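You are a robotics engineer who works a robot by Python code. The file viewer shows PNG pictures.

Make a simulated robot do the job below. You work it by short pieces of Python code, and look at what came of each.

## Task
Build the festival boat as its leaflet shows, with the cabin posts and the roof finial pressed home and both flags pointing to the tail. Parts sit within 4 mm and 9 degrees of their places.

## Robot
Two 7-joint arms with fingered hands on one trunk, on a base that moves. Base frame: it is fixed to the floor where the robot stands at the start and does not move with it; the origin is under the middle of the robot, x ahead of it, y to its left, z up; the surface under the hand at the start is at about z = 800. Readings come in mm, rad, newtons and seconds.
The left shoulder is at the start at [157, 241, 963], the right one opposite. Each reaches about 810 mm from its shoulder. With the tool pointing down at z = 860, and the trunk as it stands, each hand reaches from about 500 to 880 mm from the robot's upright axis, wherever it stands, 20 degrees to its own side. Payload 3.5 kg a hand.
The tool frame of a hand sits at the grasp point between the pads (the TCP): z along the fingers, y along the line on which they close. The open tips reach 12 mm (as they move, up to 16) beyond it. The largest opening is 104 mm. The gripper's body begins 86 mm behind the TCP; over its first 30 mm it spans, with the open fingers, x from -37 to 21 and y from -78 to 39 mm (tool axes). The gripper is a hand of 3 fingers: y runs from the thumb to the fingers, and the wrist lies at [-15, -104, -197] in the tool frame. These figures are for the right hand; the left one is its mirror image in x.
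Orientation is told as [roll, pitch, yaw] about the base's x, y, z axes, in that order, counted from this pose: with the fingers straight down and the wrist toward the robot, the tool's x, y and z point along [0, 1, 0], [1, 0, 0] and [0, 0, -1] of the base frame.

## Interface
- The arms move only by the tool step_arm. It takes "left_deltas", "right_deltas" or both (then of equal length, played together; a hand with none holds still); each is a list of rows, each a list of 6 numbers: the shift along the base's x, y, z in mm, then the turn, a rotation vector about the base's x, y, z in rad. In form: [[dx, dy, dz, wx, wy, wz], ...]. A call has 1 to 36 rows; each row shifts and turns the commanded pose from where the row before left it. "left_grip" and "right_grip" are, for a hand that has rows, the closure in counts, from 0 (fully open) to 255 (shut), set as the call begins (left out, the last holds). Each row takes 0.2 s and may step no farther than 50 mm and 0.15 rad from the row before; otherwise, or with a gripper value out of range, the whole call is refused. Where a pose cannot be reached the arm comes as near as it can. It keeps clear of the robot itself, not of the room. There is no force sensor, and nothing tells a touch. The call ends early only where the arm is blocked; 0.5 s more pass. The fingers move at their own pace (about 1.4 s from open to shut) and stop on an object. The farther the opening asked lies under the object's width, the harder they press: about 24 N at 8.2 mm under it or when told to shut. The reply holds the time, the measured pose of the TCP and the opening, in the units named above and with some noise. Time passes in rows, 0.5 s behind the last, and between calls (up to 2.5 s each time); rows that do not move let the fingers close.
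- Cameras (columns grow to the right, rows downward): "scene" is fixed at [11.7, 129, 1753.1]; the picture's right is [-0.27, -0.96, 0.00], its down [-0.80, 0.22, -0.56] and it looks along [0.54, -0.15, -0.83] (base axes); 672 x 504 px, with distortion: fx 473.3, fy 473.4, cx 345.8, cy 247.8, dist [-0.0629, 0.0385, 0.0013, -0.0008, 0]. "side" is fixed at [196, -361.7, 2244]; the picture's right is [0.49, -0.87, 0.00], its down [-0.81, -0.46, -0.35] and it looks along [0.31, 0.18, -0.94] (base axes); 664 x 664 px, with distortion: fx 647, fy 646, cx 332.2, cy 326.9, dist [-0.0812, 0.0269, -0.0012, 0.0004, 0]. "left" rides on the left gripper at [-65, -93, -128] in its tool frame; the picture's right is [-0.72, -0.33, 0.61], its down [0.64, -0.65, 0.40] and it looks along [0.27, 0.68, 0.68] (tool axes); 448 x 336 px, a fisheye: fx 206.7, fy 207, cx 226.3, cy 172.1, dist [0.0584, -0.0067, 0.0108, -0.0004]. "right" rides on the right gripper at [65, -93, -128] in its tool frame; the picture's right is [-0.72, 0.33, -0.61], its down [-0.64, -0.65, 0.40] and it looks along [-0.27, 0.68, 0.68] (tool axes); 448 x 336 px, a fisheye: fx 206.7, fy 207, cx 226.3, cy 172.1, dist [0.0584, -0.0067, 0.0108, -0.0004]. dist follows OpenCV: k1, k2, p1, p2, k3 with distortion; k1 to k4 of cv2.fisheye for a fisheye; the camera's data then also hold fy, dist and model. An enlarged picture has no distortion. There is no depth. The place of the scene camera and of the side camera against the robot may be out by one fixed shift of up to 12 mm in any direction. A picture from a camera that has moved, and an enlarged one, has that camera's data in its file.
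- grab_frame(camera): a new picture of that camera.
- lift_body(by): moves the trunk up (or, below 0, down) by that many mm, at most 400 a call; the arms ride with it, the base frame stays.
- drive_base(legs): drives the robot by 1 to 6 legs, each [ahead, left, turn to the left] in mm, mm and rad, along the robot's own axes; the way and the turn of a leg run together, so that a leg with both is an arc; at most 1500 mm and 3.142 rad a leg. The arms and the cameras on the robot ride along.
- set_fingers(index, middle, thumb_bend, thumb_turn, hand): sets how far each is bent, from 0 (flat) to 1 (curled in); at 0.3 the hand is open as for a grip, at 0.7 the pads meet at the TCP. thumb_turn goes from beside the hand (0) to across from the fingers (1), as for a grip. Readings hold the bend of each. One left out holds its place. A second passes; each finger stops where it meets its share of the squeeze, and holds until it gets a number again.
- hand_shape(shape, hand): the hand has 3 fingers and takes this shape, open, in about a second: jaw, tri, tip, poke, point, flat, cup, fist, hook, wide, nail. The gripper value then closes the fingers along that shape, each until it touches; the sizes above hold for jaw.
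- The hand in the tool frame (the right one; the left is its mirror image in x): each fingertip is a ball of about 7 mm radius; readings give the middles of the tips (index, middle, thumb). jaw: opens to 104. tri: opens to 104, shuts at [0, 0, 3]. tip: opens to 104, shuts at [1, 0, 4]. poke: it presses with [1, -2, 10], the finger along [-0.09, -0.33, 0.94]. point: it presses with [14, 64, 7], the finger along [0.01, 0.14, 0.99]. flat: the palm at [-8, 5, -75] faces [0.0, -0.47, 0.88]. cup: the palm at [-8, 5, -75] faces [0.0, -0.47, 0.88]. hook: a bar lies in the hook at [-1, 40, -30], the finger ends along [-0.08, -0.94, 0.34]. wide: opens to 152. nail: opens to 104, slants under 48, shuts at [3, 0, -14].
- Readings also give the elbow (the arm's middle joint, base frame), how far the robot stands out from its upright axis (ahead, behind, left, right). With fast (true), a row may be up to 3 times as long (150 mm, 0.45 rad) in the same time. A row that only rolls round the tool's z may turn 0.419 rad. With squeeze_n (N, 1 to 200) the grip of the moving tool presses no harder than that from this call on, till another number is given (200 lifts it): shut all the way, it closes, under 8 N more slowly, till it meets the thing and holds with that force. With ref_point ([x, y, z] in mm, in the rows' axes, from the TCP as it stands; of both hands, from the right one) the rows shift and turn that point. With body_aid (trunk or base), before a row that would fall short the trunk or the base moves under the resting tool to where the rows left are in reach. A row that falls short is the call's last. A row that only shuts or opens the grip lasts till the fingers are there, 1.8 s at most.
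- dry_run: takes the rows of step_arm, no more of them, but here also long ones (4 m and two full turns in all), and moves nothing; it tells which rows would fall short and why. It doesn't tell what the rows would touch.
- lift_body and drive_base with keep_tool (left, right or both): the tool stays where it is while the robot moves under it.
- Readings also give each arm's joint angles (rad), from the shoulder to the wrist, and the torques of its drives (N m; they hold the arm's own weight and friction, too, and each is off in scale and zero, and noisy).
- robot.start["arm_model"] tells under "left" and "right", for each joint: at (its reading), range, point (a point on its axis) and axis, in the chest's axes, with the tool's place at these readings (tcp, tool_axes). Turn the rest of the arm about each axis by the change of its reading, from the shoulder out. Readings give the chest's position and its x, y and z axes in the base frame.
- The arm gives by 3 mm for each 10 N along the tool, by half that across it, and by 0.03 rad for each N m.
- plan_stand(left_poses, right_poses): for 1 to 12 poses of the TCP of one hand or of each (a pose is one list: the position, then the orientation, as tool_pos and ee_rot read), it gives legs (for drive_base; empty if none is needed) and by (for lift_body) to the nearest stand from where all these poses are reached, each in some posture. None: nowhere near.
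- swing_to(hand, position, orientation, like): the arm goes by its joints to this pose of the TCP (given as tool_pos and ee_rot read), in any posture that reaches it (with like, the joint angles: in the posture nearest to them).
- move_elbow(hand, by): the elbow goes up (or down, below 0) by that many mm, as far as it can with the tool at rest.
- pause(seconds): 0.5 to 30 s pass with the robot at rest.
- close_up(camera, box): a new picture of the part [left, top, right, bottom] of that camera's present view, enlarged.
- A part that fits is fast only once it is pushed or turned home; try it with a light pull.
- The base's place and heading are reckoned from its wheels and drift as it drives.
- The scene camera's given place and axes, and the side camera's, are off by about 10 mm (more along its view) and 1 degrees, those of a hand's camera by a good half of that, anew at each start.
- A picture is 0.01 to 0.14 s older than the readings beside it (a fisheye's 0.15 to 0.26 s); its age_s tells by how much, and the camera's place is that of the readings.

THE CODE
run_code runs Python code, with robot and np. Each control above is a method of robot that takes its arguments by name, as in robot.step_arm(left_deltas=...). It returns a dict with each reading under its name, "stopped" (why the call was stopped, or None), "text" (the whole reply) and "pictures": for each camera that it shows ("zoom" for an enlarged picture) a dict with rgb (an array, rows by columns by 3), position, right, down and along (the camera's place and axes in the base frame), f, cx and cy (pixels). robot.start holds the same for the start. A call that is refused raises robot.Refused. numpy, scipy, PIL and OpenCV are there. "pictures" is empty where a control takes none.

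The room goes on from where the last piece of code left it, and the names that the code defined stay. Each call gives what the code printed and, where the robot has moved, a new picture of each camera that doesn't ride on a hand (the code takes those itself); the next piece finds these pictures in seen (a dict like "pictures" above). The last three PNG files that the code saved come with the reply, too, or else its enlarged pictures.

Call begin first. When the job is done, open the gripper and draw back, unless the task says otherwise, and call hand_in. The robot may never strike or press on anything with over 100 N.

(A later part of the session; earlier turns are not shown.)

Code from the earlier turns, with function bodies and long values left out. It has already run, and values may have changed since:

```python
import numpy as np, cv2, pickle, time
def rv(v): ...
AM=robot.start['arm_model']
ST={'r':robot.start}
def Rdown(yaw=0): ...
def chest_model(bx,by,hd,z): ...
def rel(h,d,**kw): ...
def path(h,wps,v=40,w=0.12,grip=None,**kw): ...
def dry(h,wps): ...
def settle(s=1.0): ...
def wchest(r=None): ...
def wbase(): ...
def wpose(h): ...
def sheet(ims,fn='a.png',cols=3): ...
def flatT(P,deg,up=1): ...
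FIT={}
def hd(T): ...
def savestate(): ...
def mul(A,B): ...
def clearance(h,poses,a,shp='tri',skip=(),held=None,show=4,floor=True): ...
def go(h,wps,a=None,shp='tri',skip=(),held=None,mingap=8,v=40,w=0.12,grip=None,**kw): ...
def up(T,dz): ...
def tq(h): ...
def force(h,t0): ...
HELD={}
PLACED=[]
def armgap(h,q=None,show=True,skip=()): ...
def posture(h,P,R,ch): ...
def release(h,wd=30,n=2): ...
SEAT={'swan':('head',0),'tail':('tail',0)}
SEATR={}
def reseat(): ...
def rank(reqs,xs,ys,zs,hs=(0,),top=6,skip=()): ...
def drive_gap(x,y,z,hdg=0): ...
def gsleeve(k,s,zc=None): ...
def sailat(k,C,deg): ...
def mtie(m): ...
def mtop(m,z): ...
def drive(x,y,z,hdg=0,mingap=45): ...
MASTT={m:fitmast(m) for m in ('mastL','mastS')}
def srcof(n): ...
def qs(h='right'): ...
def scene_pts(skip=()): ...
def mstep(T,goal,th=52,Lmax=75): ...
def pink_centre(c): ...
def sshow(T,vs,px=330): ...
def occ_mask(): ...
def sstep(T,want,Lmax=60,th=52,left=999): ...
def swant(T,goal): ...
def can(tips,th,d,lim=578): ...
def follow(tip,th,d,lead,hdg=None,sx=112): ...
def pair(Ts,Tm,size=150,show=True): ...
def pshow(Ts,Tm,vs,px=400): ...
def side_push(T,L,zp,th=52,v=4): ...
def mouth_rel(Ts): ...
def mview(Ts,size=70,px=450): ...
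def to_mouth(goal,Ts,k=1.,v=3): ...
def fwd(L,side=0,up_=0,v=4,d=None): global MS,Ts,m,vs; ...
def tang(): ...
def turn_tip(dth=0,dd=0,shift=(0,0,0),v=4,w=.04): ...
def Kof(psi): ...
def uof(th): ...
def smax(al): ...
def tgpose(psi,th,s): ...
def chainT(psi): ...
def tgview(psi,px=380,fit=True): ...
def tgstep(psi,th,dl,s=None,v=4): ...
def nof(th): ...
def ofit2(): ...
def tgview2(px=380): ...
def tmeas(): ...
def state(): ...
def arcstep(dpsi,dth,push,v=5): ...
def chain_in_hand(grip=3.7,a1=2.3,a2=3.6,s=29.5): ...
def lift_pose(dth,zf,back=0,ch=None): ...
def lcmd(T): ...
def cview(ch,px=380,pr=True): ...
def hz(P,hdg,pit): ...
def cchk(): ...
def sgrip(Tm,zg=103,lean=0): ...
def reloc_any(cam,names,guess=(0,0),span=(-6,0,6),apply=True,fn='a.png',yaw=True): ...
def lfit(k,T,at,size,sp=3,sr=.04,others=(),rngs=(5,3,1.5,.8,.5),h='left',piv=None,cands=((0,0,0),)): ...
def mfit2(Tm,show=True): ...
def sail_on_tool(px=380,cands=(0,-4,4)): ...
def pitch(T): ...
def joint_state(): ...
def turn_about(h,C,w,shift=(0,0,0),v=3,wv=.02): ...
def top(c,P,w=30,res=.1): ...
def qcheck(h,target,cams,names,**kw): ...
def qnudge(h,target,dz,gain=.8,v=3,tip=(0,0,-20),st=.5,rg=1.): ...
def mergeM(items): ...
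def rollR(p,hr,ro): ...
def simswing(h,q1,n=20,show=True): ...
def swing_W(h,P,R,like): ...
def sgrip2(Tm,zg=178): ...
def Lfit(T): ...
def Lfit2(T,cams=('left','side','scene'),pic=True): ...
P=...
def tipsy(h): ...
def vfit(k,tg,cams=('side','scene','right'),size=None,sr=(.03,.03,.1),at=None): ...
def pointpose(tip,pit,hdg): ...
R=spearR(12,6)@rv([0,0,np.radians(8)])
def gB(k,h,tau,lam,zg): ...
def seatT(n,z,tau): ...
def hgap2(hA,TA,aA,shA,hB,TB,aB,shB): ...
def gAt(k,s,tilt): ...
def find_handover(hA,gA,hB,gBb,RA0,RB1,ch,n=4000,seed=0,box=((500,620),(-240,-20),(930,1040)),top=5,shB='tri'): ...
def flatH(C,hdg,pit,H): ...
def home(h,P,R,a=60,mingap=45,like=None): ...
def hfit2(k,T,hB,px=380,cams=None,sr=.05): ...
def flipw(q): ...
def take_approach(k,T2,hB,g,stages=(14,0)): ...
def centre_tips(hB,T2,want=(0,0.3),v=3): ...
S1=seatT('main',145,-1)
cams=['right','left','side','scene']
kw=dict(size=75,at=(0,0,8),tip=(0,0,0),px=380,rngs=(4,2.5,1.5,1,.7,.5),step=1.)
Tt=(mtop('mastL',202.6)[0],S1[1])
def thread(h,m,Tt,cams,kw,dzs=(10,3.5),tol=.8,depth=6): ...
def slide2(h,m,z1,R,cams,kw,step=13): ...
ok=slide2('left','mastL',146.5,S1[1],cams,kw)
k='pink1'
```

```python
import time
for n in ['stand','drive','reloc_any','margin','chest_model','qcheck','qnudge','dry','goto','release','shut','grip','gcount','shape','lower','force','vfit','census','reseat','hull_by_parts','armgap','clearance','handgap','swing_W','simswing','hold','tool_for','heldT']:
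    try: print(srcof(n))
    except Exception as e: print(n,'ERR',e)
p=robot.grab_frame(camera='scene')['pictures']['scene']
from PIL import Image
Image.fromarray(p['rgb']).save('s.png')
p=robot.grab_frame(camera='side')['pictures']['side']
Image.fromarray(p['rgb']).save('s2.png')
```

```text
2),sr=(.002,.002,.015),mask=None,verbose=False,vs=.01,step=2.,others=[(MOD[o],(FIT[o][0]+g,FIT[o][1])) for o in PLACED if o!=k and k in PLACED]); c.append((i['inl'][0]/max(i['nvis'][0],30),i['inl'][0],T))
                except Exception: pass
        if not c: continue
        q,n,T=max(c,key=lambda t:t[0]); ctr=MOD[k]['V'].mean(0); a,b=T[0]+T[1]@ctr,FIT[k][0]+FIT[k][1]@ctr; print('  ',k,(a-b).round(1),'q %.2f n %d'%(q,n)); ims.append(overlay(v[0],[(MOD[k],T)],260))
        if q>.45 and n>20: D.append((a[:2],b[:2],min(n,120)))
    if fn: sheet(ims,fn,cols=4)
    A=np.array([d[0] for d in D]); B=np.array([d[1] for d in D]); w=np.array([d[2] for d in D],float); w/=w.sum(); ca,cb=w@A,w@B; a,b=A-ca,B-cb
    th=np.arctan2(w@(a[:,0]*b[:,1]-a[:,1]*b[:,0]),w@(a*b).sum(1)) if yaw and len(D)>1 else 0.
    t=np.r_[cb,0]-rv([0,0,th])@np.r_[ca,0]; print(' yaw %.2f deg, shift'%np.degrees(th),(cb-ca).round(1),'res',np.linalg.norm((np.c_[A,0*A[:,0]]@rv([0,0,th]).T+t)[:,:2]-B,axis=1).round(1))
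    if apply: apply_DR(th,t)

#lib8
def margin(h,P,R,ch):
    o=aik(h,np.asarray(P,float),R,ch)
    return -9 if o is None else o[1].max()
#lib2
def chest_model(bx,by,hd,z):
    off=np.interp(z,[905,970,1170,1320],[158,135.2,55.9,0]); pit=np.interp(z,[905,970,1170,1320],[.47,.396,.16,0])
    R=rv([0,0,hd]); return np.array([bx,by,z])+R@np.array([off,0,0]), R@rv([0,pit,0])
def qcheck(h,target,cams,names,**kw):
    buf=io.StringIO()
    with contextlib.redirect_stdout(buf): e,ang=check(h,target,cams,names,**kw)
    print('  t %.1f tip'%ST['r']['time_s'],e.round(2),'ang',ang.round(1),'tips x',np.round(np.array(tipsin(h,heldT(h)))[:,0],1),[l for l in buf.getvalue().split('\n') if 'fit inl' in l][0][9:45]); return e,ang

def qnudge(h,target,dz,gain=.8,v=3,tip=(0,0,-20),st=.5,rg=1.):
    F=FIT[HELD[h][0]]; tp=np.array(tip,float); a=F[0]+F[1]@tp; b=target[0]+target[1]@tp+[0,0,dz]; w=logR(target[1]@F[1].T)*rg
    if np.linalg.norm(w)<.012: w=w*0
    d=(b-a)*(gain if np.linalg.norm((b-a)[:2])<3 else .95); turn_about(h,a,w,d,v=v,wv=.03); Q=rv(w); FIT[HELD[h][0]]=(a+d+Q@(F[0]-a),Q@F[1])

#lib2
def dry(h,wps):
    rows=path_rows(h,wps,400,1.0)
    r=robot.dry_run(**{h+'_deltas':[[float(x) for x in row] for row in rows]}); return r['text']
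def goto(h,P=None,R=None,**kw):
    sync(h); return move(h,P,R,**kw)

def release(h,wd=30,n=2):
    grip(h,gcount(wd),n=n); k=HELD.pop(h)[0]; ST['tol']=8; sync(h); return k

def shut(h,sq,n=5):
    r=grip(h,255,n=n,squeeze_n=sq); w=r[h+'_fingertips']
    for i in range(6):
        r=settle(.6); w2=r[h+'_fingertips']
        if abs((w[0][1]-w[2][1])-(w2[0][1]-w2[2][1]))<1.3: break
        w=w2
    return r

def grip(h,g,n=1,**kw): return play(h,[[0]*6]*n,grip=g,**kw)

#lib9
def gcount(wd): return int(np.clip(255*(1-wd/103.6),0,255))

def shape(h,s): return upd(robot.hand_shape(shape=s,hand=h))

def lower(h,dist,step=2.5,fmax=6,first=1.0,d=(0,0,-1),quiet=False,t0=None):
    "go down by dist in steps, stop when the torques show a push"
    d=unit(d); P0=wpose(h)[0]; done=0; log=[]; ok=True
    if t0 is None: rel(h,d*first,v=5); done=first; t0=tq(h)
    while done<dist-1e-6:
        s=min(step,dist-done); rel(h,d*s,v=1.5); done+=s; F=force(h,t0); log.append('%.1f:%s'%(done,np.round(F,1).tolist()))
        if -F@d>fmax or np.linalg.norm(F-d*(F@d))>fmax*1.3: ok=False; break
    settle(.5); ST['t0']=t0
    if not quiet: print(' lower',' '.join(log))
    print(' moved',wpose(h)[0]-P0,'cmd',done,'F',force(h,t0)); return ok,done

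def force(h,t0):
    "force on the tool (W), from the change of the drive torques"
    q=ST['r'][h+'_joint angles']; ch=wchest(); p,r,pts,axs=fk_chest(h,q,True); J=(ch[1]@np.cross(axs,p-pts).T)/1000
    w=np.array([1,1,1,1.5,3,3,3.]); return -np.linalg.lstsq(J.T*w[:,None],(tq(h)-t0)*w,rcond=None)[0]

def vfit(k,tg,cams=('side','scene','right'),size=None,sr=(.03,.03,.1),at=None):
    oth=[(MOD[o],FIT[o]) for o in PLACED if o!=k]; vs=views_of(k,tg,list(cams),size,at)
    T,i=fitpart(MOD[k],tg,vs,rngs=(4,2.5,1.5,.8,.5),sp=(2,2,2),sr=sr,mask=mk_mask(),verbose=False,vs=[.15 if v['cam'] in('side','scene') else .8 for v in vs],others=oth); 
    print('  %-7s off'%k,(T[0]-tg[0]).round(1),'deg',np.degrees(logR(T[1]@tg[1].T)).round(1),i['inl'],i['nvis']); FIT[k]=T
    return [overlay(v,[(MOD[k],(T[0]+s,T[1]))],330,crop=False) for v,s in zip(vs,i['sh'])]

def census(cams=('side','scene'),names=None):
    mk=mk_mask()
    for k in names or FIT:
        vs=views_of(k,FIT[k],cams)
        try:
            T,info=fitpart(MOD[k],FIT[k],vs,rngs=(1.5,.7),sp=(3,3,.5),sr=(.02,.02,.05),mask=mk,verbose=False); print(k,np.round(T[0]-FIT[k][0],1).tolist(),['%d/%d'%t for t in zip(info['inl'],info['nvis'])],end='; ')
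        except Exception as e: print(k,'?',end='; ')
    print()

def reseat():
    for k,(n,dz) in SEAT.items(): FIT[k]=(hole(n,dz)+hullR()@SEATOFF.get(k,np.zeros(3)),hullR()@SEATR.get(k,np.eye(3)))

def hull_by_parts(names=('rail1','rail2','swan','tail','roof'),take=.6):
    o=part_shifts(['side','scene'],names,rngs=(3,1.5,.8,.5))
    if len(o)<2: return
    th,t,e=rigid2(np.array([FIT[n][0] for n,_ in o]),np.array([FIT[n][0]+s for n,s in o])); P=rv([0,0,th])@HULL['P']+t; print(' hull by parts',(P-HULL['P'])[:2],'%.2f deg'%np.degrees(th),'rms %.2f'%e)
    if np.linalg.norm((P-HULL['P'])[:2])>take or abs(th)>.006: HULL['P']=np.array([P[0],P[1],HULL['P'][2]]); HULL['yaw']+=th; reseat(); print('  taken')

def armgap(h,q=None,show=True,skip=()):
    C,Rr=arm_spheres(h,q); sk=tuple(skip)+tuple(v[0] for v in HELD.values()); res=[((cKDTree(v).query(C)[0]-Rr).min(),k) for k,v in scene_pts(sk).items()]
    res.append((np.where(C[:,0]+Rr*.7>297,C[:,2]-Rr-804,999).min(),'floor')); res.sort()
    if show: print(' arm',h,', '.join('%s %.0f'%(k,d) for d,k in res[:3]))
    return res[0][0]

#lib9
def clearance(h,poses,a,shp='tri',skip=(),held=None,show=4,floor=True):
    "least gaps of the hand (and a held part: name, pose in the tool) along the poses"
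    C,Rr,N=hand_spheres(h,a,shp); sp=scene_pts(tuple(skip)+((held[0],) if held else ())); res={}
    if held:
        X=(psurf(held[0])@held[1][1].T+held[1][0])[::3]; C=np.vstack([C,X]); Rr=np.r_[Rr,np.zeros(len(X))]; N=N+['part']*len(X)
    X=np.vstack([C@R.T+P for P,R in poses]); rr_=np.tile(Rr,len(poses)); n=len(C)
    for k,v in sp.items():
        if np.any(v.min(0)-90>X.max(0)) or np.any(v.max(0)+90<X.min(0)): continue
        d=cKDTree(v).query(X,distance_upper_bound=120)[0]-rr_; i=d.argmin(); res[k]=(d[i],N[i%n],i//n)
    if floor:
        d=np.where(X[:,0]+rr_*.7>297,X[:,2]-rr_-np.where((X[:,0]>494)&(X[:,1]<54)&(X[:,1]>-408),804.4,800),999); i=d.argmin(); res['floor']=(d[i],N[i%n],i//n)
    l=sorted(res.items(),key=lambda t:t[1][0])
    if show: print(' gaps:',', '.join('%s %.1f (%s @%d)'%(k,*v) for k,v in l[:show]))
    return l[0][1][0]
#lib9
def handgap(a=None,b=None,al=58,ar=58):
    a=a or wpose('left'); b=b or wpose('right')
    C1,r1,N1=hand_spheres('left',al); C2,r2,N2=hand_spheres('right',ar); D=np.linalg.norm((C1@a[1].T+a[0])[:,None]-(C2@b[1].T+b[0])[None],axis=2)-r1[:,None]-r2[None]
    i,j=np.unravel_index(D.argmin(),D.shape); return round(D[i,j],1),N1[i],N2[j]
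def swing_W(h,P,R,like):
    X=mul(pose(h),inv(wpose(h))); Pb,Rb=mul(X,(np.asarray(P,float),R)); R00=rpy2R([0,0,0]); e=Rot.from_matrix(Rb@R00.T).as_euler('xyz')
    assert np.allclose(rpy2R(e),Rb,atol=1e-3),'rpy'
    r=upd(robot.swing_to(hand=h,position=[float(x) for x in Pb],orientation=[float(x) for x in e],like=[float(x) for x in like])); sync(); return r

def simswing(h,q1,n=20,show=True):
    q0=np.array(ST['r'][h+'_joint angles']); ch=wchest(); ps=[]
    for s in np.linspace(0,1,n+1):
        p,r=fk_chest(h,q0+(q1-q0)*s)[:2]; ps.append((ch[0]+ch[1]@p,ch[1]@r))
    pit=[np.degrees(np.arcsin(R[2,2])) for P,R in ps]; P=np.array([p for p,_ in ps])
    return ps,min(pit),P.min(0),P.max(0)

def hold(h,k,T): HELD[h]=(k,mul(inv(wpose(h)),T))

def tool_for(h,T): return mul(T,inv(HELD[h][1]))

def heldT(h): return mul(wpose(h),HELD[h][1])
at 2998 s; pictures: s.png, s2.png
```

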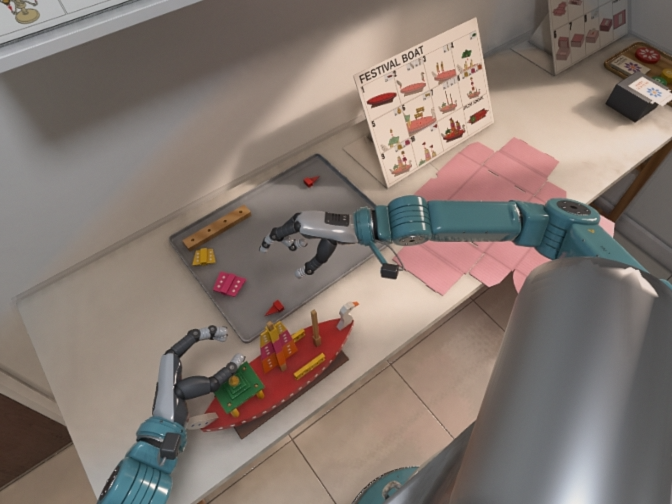

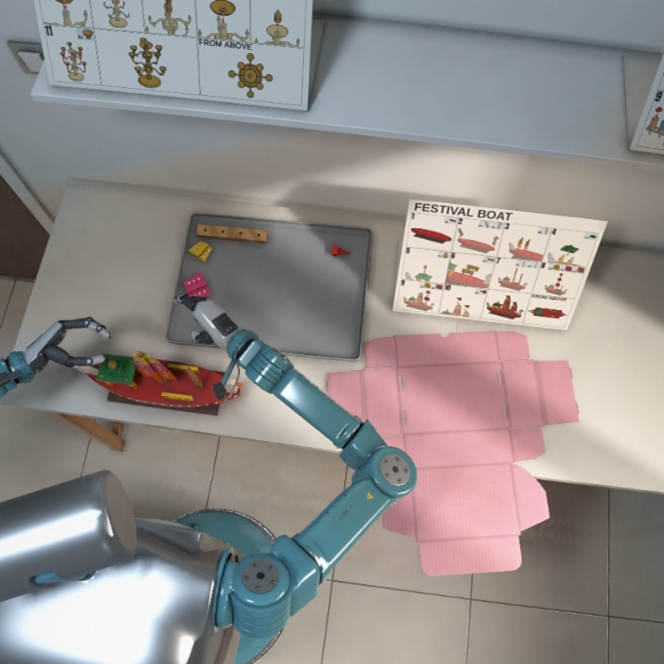

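```python
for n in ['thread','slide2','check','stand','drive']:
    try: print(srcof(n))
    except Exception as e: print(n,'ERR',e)
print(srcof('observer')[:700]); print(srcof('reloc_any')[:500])
z=robot.close_up(camera='side',box=[385,190,615,340])['pictures']['zoom']
Image.fromarray(z['rgb']).save('s.png'); print(z['rgb'].shape)
z=robot.close_up(camera='scene',box=[375,95,500,185])['pictures']['zoom']
Image.fromarray(z['rgb']).save('s2.png')
```

```text
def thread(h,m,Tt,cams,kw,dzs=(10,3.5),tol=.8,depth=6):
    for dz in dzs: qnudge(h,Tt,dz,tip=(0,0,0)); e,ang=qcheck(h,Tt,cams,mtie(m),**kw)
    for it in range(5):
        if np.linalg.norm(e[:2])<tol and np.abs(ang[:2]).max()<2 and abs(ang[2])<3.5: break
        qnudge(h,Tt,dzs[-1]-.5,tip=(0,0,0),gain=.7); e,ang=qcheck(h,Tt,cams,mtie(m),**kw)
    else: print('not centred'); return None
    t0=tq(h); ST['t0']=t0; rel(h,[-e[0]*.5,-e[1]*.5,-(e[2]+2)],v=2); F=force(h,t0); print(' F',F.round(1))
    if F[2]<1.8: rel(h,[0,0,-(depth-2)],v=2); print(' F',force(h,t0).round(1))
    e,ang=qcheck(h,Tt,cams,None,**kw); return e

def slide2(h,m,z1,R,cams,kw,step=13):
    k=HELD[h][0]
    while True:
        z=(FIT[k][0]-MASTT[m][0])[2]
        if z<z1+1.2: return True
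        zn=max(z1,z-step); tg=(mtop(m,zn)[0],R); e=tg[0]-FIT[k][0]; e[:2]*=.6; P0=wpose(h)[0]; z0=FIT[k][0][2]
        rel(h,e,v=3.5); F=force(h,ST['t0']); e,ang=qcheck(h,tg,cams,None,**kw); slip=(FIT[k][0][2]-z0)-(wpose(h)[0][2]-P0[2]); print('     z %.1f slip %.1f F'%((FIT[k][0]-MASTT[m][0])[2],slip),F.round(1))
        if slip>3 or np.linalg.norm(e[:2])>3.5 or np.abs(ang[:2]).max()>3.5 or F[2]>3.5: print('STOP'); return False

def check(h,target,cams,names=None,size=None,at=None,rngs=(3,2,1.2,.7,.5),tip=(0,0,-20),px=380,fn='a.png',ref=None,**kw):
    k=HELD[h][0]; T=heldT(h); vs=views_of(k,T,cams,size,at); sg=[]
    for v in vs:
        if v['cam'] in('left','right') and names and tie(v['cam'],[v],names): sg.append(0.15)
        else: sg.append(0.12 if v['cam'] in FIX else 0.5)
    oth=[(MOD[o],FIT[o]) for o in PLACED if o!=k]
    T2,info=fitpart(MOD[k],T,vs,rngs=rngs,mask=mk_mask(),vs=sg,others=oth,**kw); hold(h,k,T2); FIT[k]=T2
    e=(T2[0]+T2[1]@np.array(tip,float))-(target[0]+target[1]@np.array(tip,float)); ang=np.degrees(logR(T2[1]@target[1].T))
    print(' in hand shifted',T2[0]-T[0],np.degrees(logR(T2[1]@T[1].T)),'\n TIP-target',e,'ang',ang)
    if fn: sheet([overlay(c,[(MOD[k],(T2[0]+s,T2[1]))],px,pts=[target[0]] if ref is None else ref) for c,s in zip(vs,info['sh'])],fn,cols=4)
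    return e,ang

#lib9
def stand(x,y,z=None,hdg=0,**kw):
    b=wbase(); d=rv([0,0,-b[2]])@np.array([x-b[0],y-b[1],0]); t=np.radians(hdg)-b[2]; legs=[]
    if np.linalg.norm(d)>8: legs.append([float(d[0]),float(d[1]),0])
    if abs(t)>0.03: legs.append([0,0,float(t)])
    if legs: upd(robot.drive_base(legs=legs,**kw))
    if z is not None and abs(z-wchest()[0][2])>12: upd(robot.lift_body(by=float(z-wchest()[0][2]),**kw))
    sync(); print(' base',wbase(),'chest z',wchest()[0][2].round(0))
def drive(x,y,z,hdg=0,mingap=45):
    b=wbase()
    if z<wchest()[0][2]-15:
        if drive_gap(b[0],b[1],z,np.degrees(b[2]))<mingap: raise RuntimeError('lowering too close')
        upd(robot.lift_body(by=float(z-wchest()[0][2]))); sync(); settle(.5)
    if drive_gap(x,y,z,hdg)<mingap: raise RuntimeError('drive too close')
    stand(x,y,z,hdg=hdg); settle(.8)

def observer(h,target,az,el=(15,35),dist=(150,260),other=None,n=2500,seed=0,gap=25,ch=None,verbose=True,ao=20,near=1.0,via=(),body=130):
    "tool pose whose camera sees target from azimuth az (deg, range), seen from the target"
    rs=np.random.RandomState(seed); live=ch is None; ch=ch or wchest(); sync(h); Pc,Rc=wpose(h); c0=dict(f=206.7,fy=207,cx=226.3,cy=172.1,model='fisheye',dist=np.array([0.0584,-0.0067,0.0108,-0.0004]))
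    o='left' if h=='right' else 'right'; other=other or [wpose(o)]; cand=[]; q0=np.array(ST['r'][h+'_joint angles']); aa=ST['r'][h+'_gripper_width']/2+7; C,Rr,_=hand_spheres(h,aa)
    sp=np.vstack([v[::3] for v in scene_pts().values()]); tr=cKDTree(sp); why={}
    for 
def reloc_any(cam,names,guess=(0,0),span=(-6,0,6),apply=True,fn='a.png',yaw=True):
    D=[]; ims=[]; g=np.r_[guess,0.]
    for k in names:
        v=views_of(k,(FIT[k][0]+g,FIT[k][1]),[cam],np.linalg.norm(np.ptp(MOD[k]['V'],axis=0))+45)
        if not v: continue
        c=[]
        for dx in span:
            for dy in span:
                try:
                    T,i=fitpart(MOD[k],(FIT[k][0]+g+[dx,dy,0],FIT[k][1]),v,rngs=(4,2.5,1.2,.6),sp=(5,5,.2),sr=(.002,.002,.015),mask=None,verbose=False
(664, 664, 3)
at 2998 s; pictures: s.png, s2.png
```

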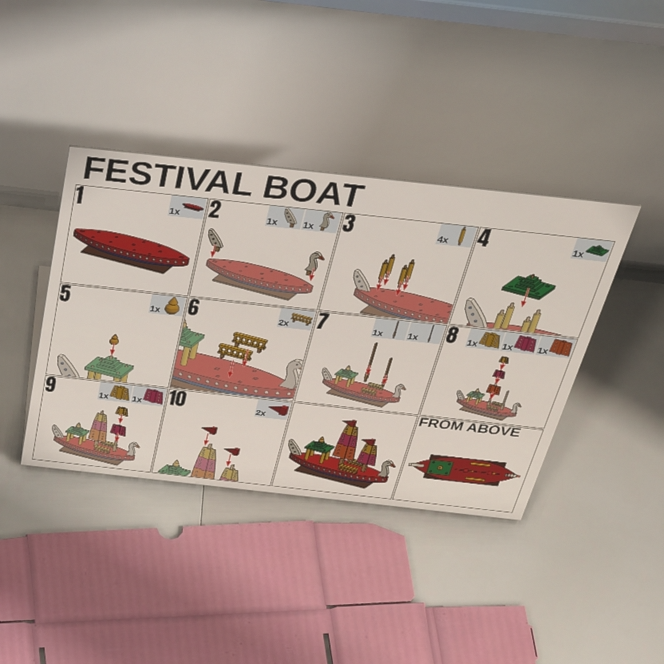

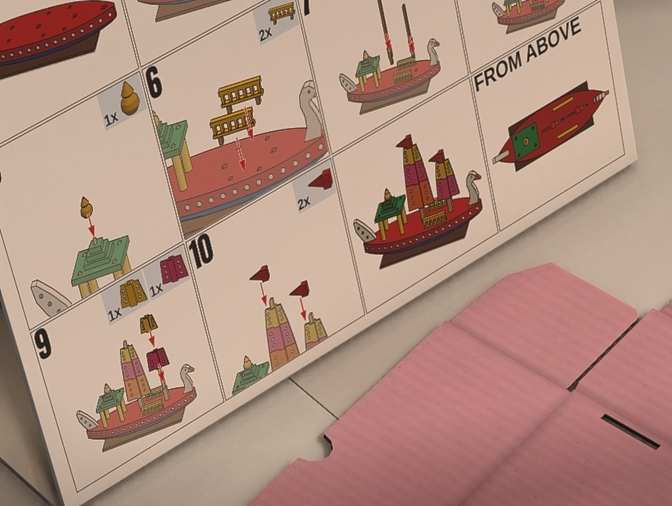

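```python
print(wbase(),wchest()[0]); qs('left'); qs('right')
k='pink1'
gAl=gAt(k,1,-15); A=mul(FIT[k],gAl)
print('left direct'); o=rank([('left',*A),('left',*up(A,60))],(0,48),(-260,-200,-140,-80),(1150,1222),hs=(-.7,-.5,-.3))
gAr=gAt(k,1,0); A=mul(FIT[k],gAr); Tl=sailat(k,(630,-70),-10); A2=mul(Tl,gAr)
print('right relay'); o=rank([('right',*A),('right',*up(A,60)),('right',*A2)],(-20,48),(-80,0,80,160),(1100,1150,1222),hs=(-.3,0,.3))
f='flag2'; print(FIT[f][0],hd(FIT[f]))
for dg in (120,150,170):
    Tf=flatT([640,-200,811.3],dg); g=gsleeve(f,1)
    print('flag2 relay',dg); o=rank([('right',*mul(FIT[f],g)),('right',*mul(Tf,g))],(48,),(-160,-80,0,80),(1075,1150),hs=(-.3,0),top=3)
```

```text
[-61.21 -73.     0.02] [ -22.6   -75.88 1224.  ]
 q [ 0.88  1.36 -1.16  2.18  0.62  0.04  1.98] elb [  53.  469. 1163.] tcp [ 381.2   92.  1063.5] chest [ -23.  -76. 1224.] [-317.0, 437.0] [571.0, 240.0, 598.0, 480.0]
 q [ 1.09  0.68 -1.12  1.88  0.88 -0.36  0.6 ] elb [ 220. -468. 1087.] tcp [ 468.7  -58.2 1060.6] chest [ -23.  -76. 1224.] [-317.0, 437.0] [571.0, 240.0, 598.0, 480.0]
left direct
  stand (48, -260, 1150, -0.7) margin 0.51 armgap 95 mastL
  stand (48, -200, 1150, -0.7) margin 0.41 armgap 75 mastL
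  stand (0, -260, 1222, -0.7) margin 0.39 armgap 137 swan
  stand (0, -260, 1150, -0.7) margin 0.38 armgap 111 mastL
  stand (48, -260, 1222, -0.7) margin 0.34 armgap 75 mastL
  stand (0, -200, 1222, -0.7) margin 0.28 armgap 130 mastS
right relay
  stand (48, 80, 1150, 0.3) margin 0.49 armgap 76 swan
  stand (48, 160, 1150, 0.3) margin 0.47 armgap 65 mastS
  stand (48, 0, 1150, 0.3) margin 0.44 armgap 86 mastS
  stand (48, 0, 1100, 0.3) margin 0.36 armgap 90 mastS
  stand (48, -80, 1100, 0.3) margin 0.36 armgap 93 mastS
  stand (48, 80, 1100, 0.3) margin 0.34 armgap 83 swan
[ 776.2  -302.51  811.46] 2.0057101574977874
flag2 relay 120
  stand (48, -80, 1075, 0) margin 0.51 armgap 98 leaflet
  stand (48, -160, 1075, 0) margin 0.45 armgap 95 leaflet
  stand (48, 0, 1075, 0) margin 0.44 armgap 99 leaflet
flag2 relay 150
  stand (48, -80, 1075, 0) margin 0.14 armgap 98 leaflet
  stand (48, 0, 1075, 0) margin 0.14 armgap 99 leaflet
  stand (48, 80, 1075, 0) margin 0.07 armgap 96 swan
flag2 relay 170
  stand (48, 0, 1075, 0) margin 0.02 armgap 99 leaflet
  stand (48, 80, 1075, 0) margin 0.01 armgap 92 swan
at 2998 s; pictures: none, as the robot has not moved
```

```python
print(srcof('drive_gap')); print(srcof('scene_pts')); print(list(scene_pts().keys()))
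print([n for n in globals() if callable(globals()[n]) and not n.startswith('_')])
```

```text
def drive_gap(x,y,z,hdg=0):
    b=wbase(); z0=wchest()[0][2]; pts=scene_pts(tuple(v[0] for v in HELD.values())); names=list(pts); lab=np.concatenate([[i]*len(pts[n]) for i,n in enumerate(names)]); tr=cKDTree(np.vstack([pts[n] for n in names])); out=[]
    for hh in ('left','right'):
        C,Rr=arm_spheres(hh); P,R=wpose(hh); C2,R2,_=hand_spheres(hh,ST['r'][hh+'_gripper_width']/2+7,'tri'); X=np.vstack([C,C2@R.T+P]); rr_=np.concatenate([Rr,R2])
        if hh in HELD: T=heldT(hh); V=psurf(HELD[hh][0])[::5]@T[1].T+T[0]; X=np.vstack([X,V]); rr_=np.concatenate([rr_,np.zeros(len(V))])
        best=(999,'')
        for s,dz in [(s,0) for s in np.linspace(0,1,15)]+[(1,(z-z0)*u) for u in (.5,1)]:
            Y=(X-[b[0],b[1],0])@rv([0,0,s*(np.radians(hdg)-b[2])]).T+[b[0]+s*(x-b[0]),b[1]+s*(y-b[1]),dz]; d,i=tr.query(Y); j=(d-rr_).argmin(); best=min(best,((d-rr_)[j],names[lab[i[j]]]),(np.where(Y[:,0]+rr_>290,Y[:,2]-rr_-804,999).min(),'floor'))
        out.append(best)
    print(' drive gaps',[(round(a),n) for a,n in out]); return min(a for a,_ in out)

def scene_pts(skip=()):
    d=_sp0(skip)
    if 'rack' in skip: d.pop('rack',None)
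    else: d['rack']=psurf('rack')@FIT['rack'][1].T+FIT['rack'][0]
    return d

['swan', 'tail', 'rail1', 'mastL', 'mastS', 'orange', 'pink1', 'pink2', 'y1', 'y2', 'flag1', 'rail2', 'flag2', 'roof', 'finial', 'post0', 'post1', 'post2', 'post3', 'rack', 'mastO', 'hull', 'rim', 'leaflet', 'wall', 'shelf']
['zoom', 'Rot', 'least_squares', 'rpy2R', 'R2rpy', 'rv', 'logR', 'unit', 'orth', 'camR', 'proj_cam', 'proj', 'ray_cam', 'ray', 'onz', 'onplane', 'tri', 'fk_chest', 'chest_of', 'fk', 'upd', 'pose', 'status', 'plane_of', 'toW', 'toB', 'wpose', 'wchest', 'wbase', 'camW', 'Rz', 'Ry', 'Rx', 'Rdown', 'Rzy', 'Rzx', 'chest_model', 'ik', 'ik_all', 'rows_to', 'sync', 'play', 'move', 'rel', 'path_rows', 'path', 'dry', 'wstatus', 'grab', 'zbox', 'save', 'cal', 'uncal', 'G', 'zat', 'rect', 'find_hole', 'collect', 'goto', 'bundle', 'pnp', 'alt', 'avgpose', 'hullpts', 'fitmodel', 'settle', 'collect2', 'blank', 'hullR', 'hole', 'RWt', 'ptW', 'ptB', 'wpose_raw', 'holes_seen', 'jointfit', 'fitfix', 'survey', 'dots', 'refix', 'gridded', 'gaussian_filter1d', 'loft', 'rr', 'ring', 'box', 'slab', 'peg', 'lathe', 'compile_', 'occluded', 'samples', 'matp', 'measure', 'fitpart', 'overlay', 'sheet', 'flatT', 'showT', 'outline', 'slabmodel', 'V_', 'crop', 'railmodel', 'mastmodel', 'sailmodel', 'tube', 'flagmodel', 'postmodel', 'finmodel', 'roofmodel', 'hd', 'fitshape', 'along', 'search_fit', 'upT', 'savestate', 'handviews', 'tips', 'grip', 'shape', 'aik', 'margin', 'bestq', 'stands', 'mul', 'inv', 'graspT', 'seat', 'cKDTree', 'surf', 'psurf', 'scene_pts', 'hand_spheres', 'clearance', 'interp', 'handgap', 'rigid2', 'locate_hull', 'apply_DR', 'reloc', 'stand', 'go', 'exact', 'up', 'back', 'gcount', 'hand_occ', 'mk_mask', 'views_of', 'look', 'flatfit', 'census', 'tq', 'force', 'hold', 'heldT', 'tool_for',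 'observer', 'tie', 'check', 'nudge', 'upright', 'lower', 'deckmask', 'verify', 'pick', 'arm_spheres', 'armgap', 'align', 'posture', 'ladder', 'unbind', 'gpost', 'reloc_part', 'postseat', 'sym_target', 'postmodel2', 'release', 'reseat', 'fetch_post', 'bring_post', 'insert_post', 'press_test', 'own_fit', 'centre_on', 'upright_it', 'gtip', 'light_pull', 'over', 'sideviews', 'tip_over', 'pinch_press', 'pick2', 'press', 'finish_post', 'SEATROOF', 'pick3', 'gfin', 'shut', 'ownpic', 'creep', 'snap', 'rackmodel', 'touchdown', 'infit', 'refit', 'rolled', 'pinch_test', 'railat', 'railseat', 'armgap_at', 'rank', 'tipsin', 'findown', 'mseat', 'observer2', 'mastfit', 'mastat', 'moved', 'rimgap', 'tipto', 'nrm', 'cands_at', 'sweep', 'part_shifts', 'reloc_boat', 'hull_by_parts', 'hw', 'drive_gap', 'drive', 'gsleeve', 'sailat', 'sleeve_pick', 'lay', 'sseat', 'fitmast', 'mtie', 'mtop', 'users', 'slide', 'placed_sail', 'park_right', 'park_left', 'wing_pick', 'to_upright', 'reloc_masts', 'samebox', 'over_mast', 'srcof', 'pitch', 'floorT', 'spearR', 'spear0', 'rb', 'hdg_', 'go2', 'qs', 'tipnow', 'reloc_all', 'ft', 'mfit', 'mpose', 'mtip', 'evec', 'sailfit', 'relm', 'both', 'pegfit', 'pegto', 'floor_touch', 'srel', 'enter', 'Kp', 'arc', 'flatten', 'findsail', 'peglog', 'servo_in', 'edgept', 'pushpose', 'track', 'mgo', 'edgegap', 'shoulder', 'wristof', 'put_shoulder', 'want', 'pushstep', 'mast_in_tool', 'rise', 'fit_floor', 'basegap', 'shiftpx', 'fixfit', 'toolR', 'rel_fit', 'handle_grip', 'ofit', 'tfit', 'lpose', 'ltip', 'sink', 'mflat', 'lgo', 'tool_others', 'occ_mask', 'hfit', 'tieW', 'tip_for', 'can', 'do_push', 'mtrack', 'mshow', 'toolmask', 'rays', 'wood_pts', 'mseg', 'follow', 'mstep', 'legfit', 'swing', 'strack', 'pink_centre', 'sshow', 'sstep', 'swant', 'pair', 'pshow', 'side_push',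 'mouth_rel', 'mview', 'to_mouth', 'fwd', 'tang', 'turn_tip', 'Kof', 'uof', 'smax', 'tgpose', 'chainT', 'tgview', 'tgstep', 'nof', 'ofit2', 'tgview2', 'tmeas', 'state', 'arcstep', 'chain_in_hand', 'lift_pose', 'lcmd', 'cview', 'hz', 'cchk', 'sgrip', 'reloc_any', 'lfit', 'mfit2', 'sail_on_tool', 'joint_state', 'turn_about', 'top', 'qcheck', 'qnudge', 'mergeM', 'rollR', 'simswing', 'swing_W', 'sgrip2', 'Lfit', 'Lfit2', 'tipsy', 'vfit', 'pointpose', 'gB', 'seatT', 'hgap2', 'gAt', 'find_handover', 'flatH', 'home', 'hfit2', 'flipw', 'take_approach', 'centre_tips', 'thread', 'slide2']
at 2998 s; pictures: none, as the robot has not moved
```

```python
savestate()
P,R=wpose('left'); go('left',[(P+[0,50,30],R),(P+[40,80,140],R)],v=45)
P,R=wpose('right'); go('right',[(P+[-20,-80,110],R)],shp='tip',v=45)
settle(.5); qs('left'); qs('right')
print(drive_gap(30,-230,1222,-40))
for st in ((30,-230,1150,-.7),(48,-240,1150,-.7),(48,-240,1180,-.7),(30,-250,1180,-.75)):
    ch=chest_model(st[0],st[1],st[3],st[2]); A=mul(FIT[k],gAl)
    for dz in (0,60,160):
        p=posture('left',*up(A,dz),ch); print(st,dz,p[0].round(2),round(p[1],2),p[2].round(0))
```

```text
left hand would fall short: row 2 (row 2: joint 3, 7 at its end (1 is at the shoulder); short by 20.0 mm and 0.0 rad; another posture of the arm reaches the last pose; with body_aid the robot looks for a place from which the rows are in reach)
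left fingertips at the last pose, as now bent (base frame): [[323.0, 354.0, 1211.0], [321.0, 358.0, 1195.0], [280.0, 333.0, 1202.0]]
Traceback (most recent call last):
  File "code440", line 2, in <module>
    P,R=wpose('left'); go('left',[(P+[0,50,30],R),(P+[40,80,140],R)],v=45)
                       ~~^^^^^^^^^^^^^^^^^^^^^^^^^^^^^^^^^^^^^^^^^^^^^^^^^
RuntimeError: not in reach
at 2998 s; pictures: scene, side
```

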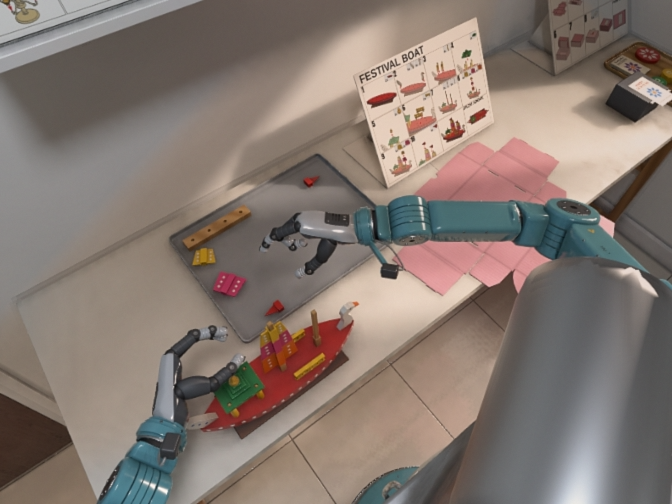

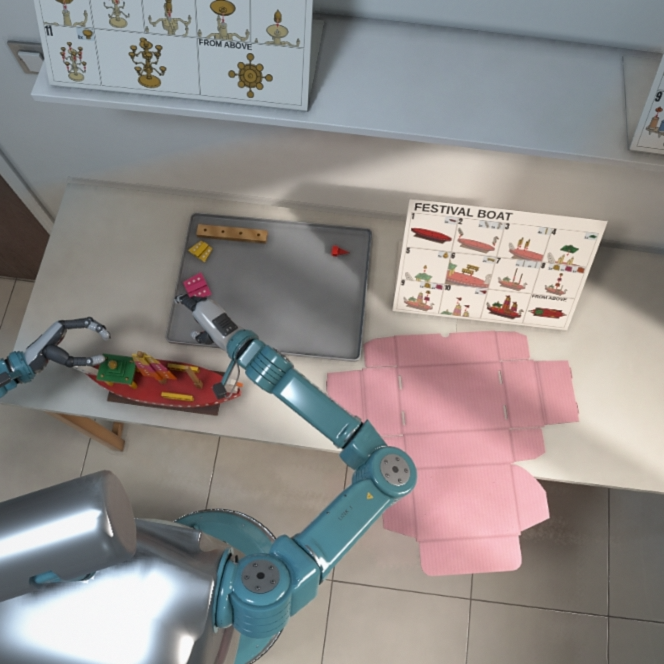

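```python
A=mul(FIT[k],gAl)
for st in ((30,-230,1150,-.7),(48,-240,1150,-.7),(48,-240,1180,-.7),(30,-250,1180,-.75)):
    ch=chest_model(st[0],st[1],st[3],st[2])
    for dz in (0,60,160):
        p=posture('left',*up(A,dz),ch); print(st,dz,p[0].round(2),round(p[1],2),p[2].round(0))
print(np.array(AM['left']['range']).round(2).tolist())
for P,yw in (((480,300,1050),0),((420,330,1080),40),((400,380,1080),80)):
    R=Rdown(np.radians(yw)) if False else None
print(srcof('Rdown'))
```

```text
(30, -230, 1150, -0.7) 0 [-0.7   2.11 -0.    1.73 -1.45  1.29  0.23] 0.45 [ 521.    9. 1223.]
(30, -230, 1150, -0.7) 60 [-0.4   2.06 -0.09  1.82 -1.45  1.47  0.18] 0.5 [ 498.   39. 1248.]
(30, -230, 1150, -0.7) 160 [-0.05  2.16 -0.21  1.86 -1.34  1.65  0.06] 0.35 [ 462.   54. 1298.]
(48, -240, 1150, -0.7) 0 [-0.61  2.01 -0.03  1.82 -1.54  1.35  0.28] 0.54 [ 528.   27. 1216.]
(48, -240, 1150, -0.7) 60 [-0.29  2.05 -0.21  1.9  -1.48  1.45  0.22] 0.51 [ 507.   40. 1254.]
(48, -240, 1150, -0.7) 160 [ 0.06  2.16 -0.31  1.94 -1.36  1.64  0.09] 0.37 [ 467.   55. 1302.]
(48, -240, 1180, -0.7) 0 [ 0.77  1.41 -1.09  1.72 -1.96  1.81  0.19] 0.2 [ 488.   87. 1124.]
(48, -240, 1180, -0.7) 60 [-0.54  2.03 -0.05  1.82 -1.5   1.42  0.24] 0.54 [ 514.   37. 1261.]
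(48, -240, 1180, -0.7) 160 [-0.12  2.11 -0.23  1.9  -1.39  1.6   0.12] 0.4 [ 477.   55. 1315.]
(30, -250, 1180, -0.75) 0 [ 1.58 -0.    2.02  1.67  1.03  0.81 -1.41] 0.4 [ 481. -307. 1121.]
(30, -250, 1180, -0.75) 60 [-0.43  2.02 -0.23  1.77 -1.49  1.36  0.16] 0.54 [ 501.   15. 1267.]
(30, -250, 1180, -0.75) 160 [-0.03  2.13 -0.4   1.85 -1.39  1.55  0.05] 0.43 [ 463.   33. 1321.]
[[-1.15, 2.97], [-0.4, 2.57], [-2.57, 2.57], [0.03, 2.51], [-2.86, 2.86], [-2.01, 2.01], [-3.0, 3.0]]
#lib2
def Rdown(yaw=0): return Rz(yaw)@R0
at 2998 s; pictures: none, as the robot has not moved
```

```python
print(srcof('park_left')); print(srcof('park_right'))
P,R=wpose('left'); go('left',[(P+[0,70,10],R)],v=40); settle(.5); qs('left')
gAr=gAt(k,1,0); A=mul(FIT[k],gAr); f='flag2'; g=gsleeve(f,1)
Tl=sailat(k,(600,-90),-15); Tf=flatT([640,-220,811.3],120)
o=rank([('right',*A),('right',*up(A,60)),('right',*mul(Tl,gAr)),('right',*mul(FIT[f],g)),('right',*mul(Tf,g))],(48,),(-120,-60,0),(1075,1110),hs=(0,.15,.3),top=5)
print('left pick from combined stand')
for C in ((580,-60),(600,-90),(580,-130),(600,-20)):
  for dg in (-45,-15):
    Tl=sailat(k,C,dg); A2=mul(Tl,gAl); print(C,dg,end=' '); o=rank([('left',*A2),('left',*up(A2,60))],(-62,),(-72,),(1222,),top=1)
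    if not o: print()
```

```text
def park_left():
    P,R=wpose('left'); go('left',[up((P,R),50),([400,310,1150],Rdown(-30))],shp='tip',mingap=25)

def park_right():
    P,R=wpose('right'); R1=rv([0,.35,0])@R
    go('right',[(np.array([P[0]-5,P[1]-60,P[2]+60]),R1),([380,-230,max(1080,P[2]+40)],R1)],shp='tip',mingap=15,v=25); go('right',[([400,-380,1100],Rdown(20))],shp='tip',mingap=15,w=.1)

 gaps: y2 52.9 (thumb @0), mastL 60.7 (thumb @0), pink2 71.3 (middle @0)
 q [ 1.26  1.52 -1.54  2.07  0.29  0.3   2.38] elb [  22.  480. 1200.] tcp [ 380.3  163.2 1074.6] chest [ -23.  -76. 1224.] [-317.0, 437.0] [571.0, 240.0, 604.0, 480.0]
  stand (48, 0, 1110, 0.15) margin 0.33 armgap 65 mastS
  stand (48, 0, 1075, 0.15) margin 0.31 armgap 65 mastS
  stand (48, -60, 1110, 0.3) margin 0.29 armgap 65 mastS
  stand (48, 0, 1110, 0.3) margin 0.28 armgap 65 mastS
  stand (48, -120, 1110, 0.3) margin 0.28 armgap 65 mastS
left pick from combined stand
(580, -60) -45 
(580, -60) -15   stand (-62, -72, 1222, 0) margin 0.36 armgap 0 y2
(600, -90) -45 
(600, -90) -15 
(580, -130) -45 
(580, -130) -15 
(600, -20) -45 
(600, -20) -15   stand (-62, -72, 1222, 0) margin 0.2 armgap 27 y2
at 3000 s; pictures: scene, side
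```

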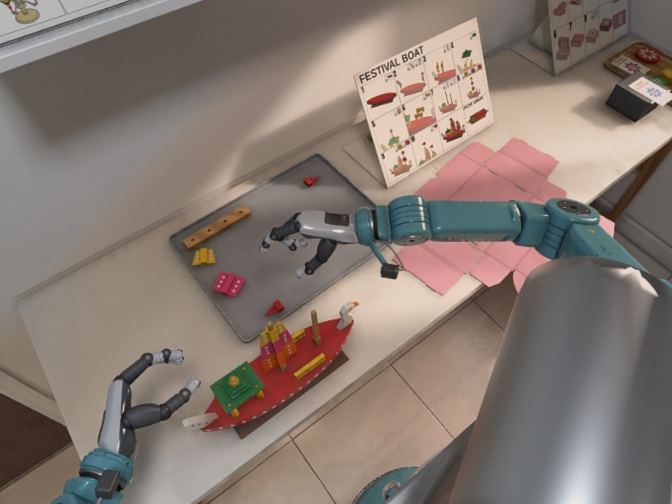

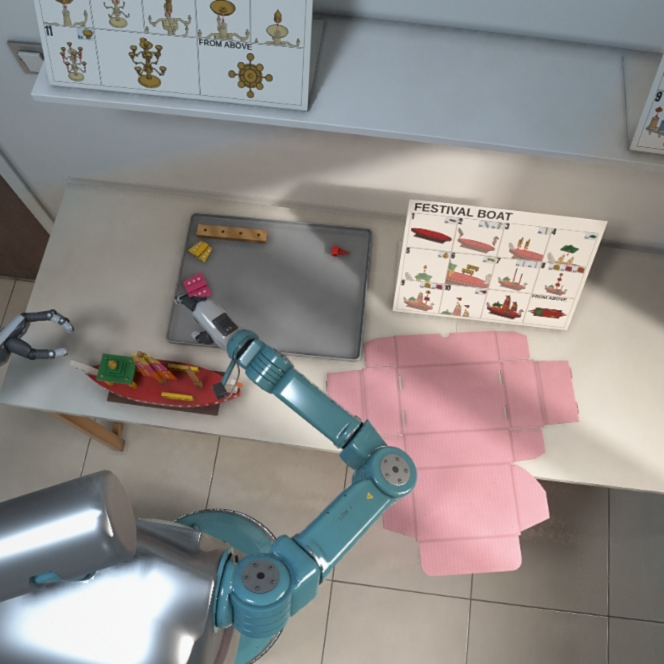

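```python
f='flag1'; print(FIT[f][0],hd(FIT[f]))
for h_ in ('left','right'):
    A2=mul(FIT[f],gsleeve(f,-1)); print(h_,end=' '); clearance(h_,[A2,up(A2,30)],28,'tip',skip=(f,))
    o=rank([(h_,*A2),(h_,*up(A2,50))],(-60,0,48),(-160,-80,0,80,160,240),(1150,1222,1300),hs=(-.5,0,.5),top=3,skip=(f,))
print('y1'); A2=mul(FIT['y1'],gAt('y1',1,-15)); clearance('left',[A2,up(A2,30)],36,'tip',skip=('y1',)); o=rank([('left',*A2),('left',*up(A2,60))],(0,48),(60,140,220),(1115,1170,1222),hs=(-.5,-.25,0),top=3)
for C in ((650,-60),(690,-90),(650,-120)):
  for dg in (-40,-15):
    Tl=sailat(k,C,dg); A2=mul(Tl,gAl); print(C,dg,end=' '); o=rank([('left',*A2),('left',*up(A2,60))],(48,),(60,140),(1115,1170,1222),hs=(-.5,),top=1)
    if not o: print()
```

```text
[533.85 -50.46 811.34] -176.72240163306066
left  gaps: mastS -11.4 (palm @0), rim -5.3 (thumb @0), floor 0.0 (thumb @0), y2 0.4 (palm @0)
  stand (-60, -160, 1300, 0) margin 0.56 armgap -25 y2
  stand (0, -160, 1300, 0) margin 0.68 armgap -31 y2
  stand (48, -160, 1300, 0) margin 0.7 armgap -35 y2
right  gaps: mastS -13.8 (palm @0), rim -5.3 (thumb @0), floor 0.0 (thumb @0), orange 18.8 (cam @0)
  stand (48, 0, 1222, 0) margin 0.51 armgap -8 mastS
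  stand (-60, 0, 1150, 0) margin 0.63 armgap -8 mastS
  stand (0, 0, 1222, 0) margin 0.62 armgap -8 mastS
y1
 gaps: rack -7.0 (index @0), floor 0.1 (index @0), rim 9.0 (thumb @0), pink1 32.1 (thumb @0)
  stand (48, 220, 1170, -0.5) margin 0.61 armgap 151 tail
  stand (48, 220, 1115, -0.5) margin 0.88 armgap 132 floor
  stand (48, 140, 1222, -0.5) margin 0.58 armgap 142 tail
(650, -60) -40   stand (48, 140, 1222, -0.5) margin 0.73 armgap 114 tail
(650, -60) -15   stand (48, 140, 1222, -0.5) margin 0.75 armgap 100 roof
(690, -90) -40   stand (48, 140, 1170, -0.5) margin 0.65 armgap 112 tail
(690, -90) -15   stand (48, 140, 1170, -0.5) margin 0.7 armgap 93 tail
(650, -120) -40   stand (48, 140, 1170, -0.5) margin 0.71 armgap 106 tail
(650, -120) -15   stand (48, 140, 1222, -0.5) margin 0.55 armgap 86 y2
at 3000 s; pictures: none, as the robot has not moved
```

```python
P,R=wpose('left')
wp=[(np.array([420,300,1100.]),Rdown(-50))]
print(dry('left',wp)[:200])
try: go('left',wp,mingap=30,v=45,w=.12)
except RuntimeError as e: print(e); home('left',*wp[0])
settle(.5); qs('left')
P,R=wpose('right'); print(R.round(2))
wp=[(P+[30,-60,40],R),(np.array([520,-200,1090.]),Rdown(70))]
print(dry('right',wp)[:200])
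go('right',wp,shp='tip',mingap=25,v=45); settle(.5); qs('right')
gAr=gAt(k,1,0); A=mul(FIT[k],gAr); Tl=sailat(k,(660,-50),-20)
o=rank([('right',*A),('right',*up(A,60)),('right',*mul(Tl,gAr))],(20,48),(-60,0,80),(1110,1150,1190),hs=(0,.15,.3),top=5)
```

```text
every row is in reach
left fingertips at the last pose, as now bent (base frame): [[262.0, 446.0, 1096.0], [269.0, 461.0, 1096.0], [221.0, 473.0, 1097.0]]
 gaps: floor 258.6 (palm @0)
 q [ 1.75  1.28 -1.4   1.62 -1.2   1.25  2.58] elb [ 100.  460. 1234.] tcp [ 420.5  298.1 1102.2] chest [ -23.  -76. 1224.] [-317.0, 437.0] [571.0, 240.0, 582.0, 480.0]
[[-0.76  0.62  0.22]
 [ 0.57  0.46  0.68]
 [ 0.32  0.64 -0.7 ]]
every row is in reach
right fingertips at the last pose, as now bent (base frame): [[547.0, 93.0, 1085.0], [560.0, 52.0, 1136.0], [554.0, 17.0, 1086.0]]
 gaps: mastS 62.7 (thumb @0), y2 86.5 (thumb @0), pink2 89.8 (thumb @0)
 q [ 1.72  0.6  -1.41  1.27  1.88 -1.2  -0.56] elb [ 267. -443. 1235.] tcp [ 519.4 -200.9 1089.1] chest [ -23.  -77. 1223.] [-317.0, 437.0] [621.0, 240.0, 582.0, 456.0]
  stand (48, 80, 1150, 0.3) margin 0.48 armgap 90 mastS
  stand (48, 80, 1190, 0.3) margin 0.46 armgap 70 swan
  stand (20, 80, 1150, 0.3) margin 0.45 armgap 73 swan
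  stand (20, 80, 1110, 0.3) margin 0.44 armgap 80 mastS
  stand (48, 80, 1110, 0.15) margin 0.42 armgap 84 swan
at 3006 s; pictures: scene, side
```

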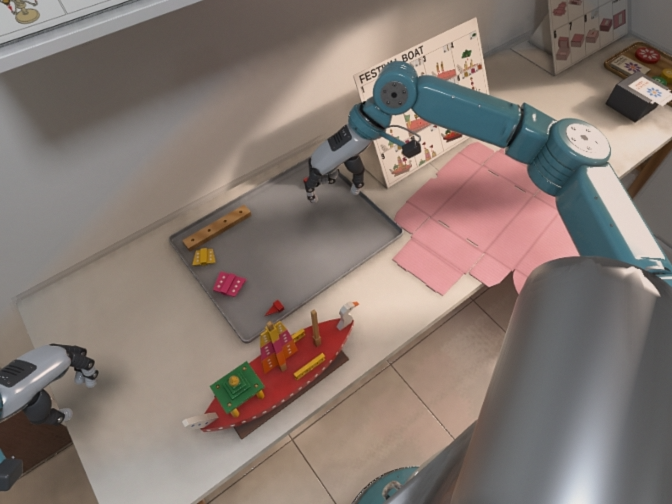

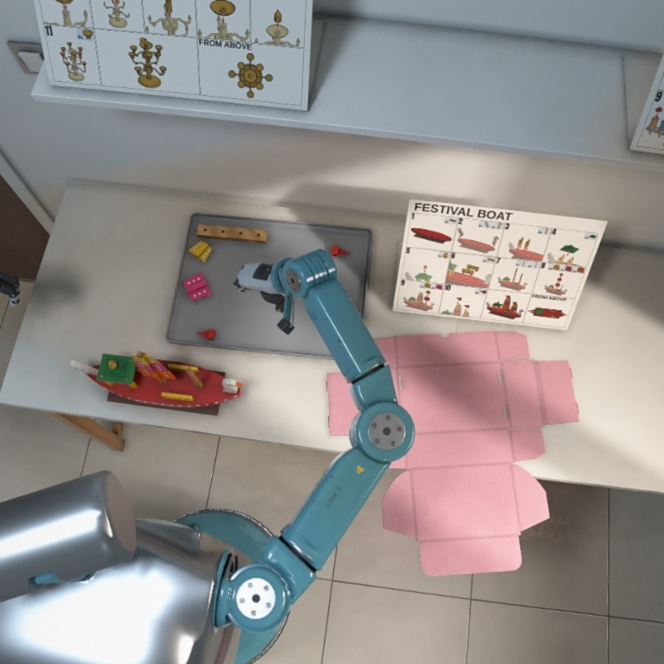

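```python
P,R=wpose('right'); go('right',[(P+[0,-70,0],R)],shp='tip',mingap=25)
drive(48,65,1150,15); qs('right'); qs('left')
A=mul(FIT[k],gAr)
go('right',[([660,-40,960],Rdown(100))],shp='tip',mingap=25); settle(.8); qs('right'); armgap('right')
reloc_any('right',['pink1','y1','flag1','rack','roof'],(0,0),span=(-6,0,6))
```

```text
gaps: floor 273.7 (index @0)
 drive gaps [(133, 'tail'), (141, 'shelf')]
 drive gaps [(130, 'tail'), (74, 'shelf')]
 base [46.24 60.36  0.27] chest z 1149.0
 q [ 1.42  0.64 -0.74  1.38  1.54 -1.58 -0.58] elb [ 472. -230. 1082.] tcp [ 659.    17.  1015.6] chest [ 107.   76. 1149.] [-242.0, 512.0] [621.0, 240.0, 591.0, 482.0]
 q [ 1.36  1.3  -0.84  1.72 -1.31  1.37  2.66] elb [  85.  630. 1122.] tcp [ 421.4  542.5 1026.9] chest [ 107.   76. 1149.] [-242.0, 512.0] [621.0, 240.0, 591.0, 482.0]
 gaps: floor 144.6 (index @4)
 q [ 1.32  0.71 -0.72  1.26  1.64 -1.66 -1.02] elb [ 459. -251. 1062.] tcp [659.3 -40.9 960.4] chest [ 107.   76. 1149.] [-242.0, 512.0] [622.0, 240.0, 591.0, 497.0]
 arm right swan 129, mastS 132, shelf 136
   pink1 [1.5 3.6 0.1] q 0.78 n 208
   y1 [1.5 4.2 0. ] q 0.44 n 95
   flag1 [1.4 3.  0. ] q 0.73 n 96
   rack [ 2.6 -6.2  0. ] q 0.63 n 164
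   roof [-0.3  3.9  0.1] q 0.48 n 180
 yaw 0.98 deg, shift [-1.3 -1. ] res [3.5 1.4 4.3 3.4]
at 3014 s; pictures: scene, side, a.png
```

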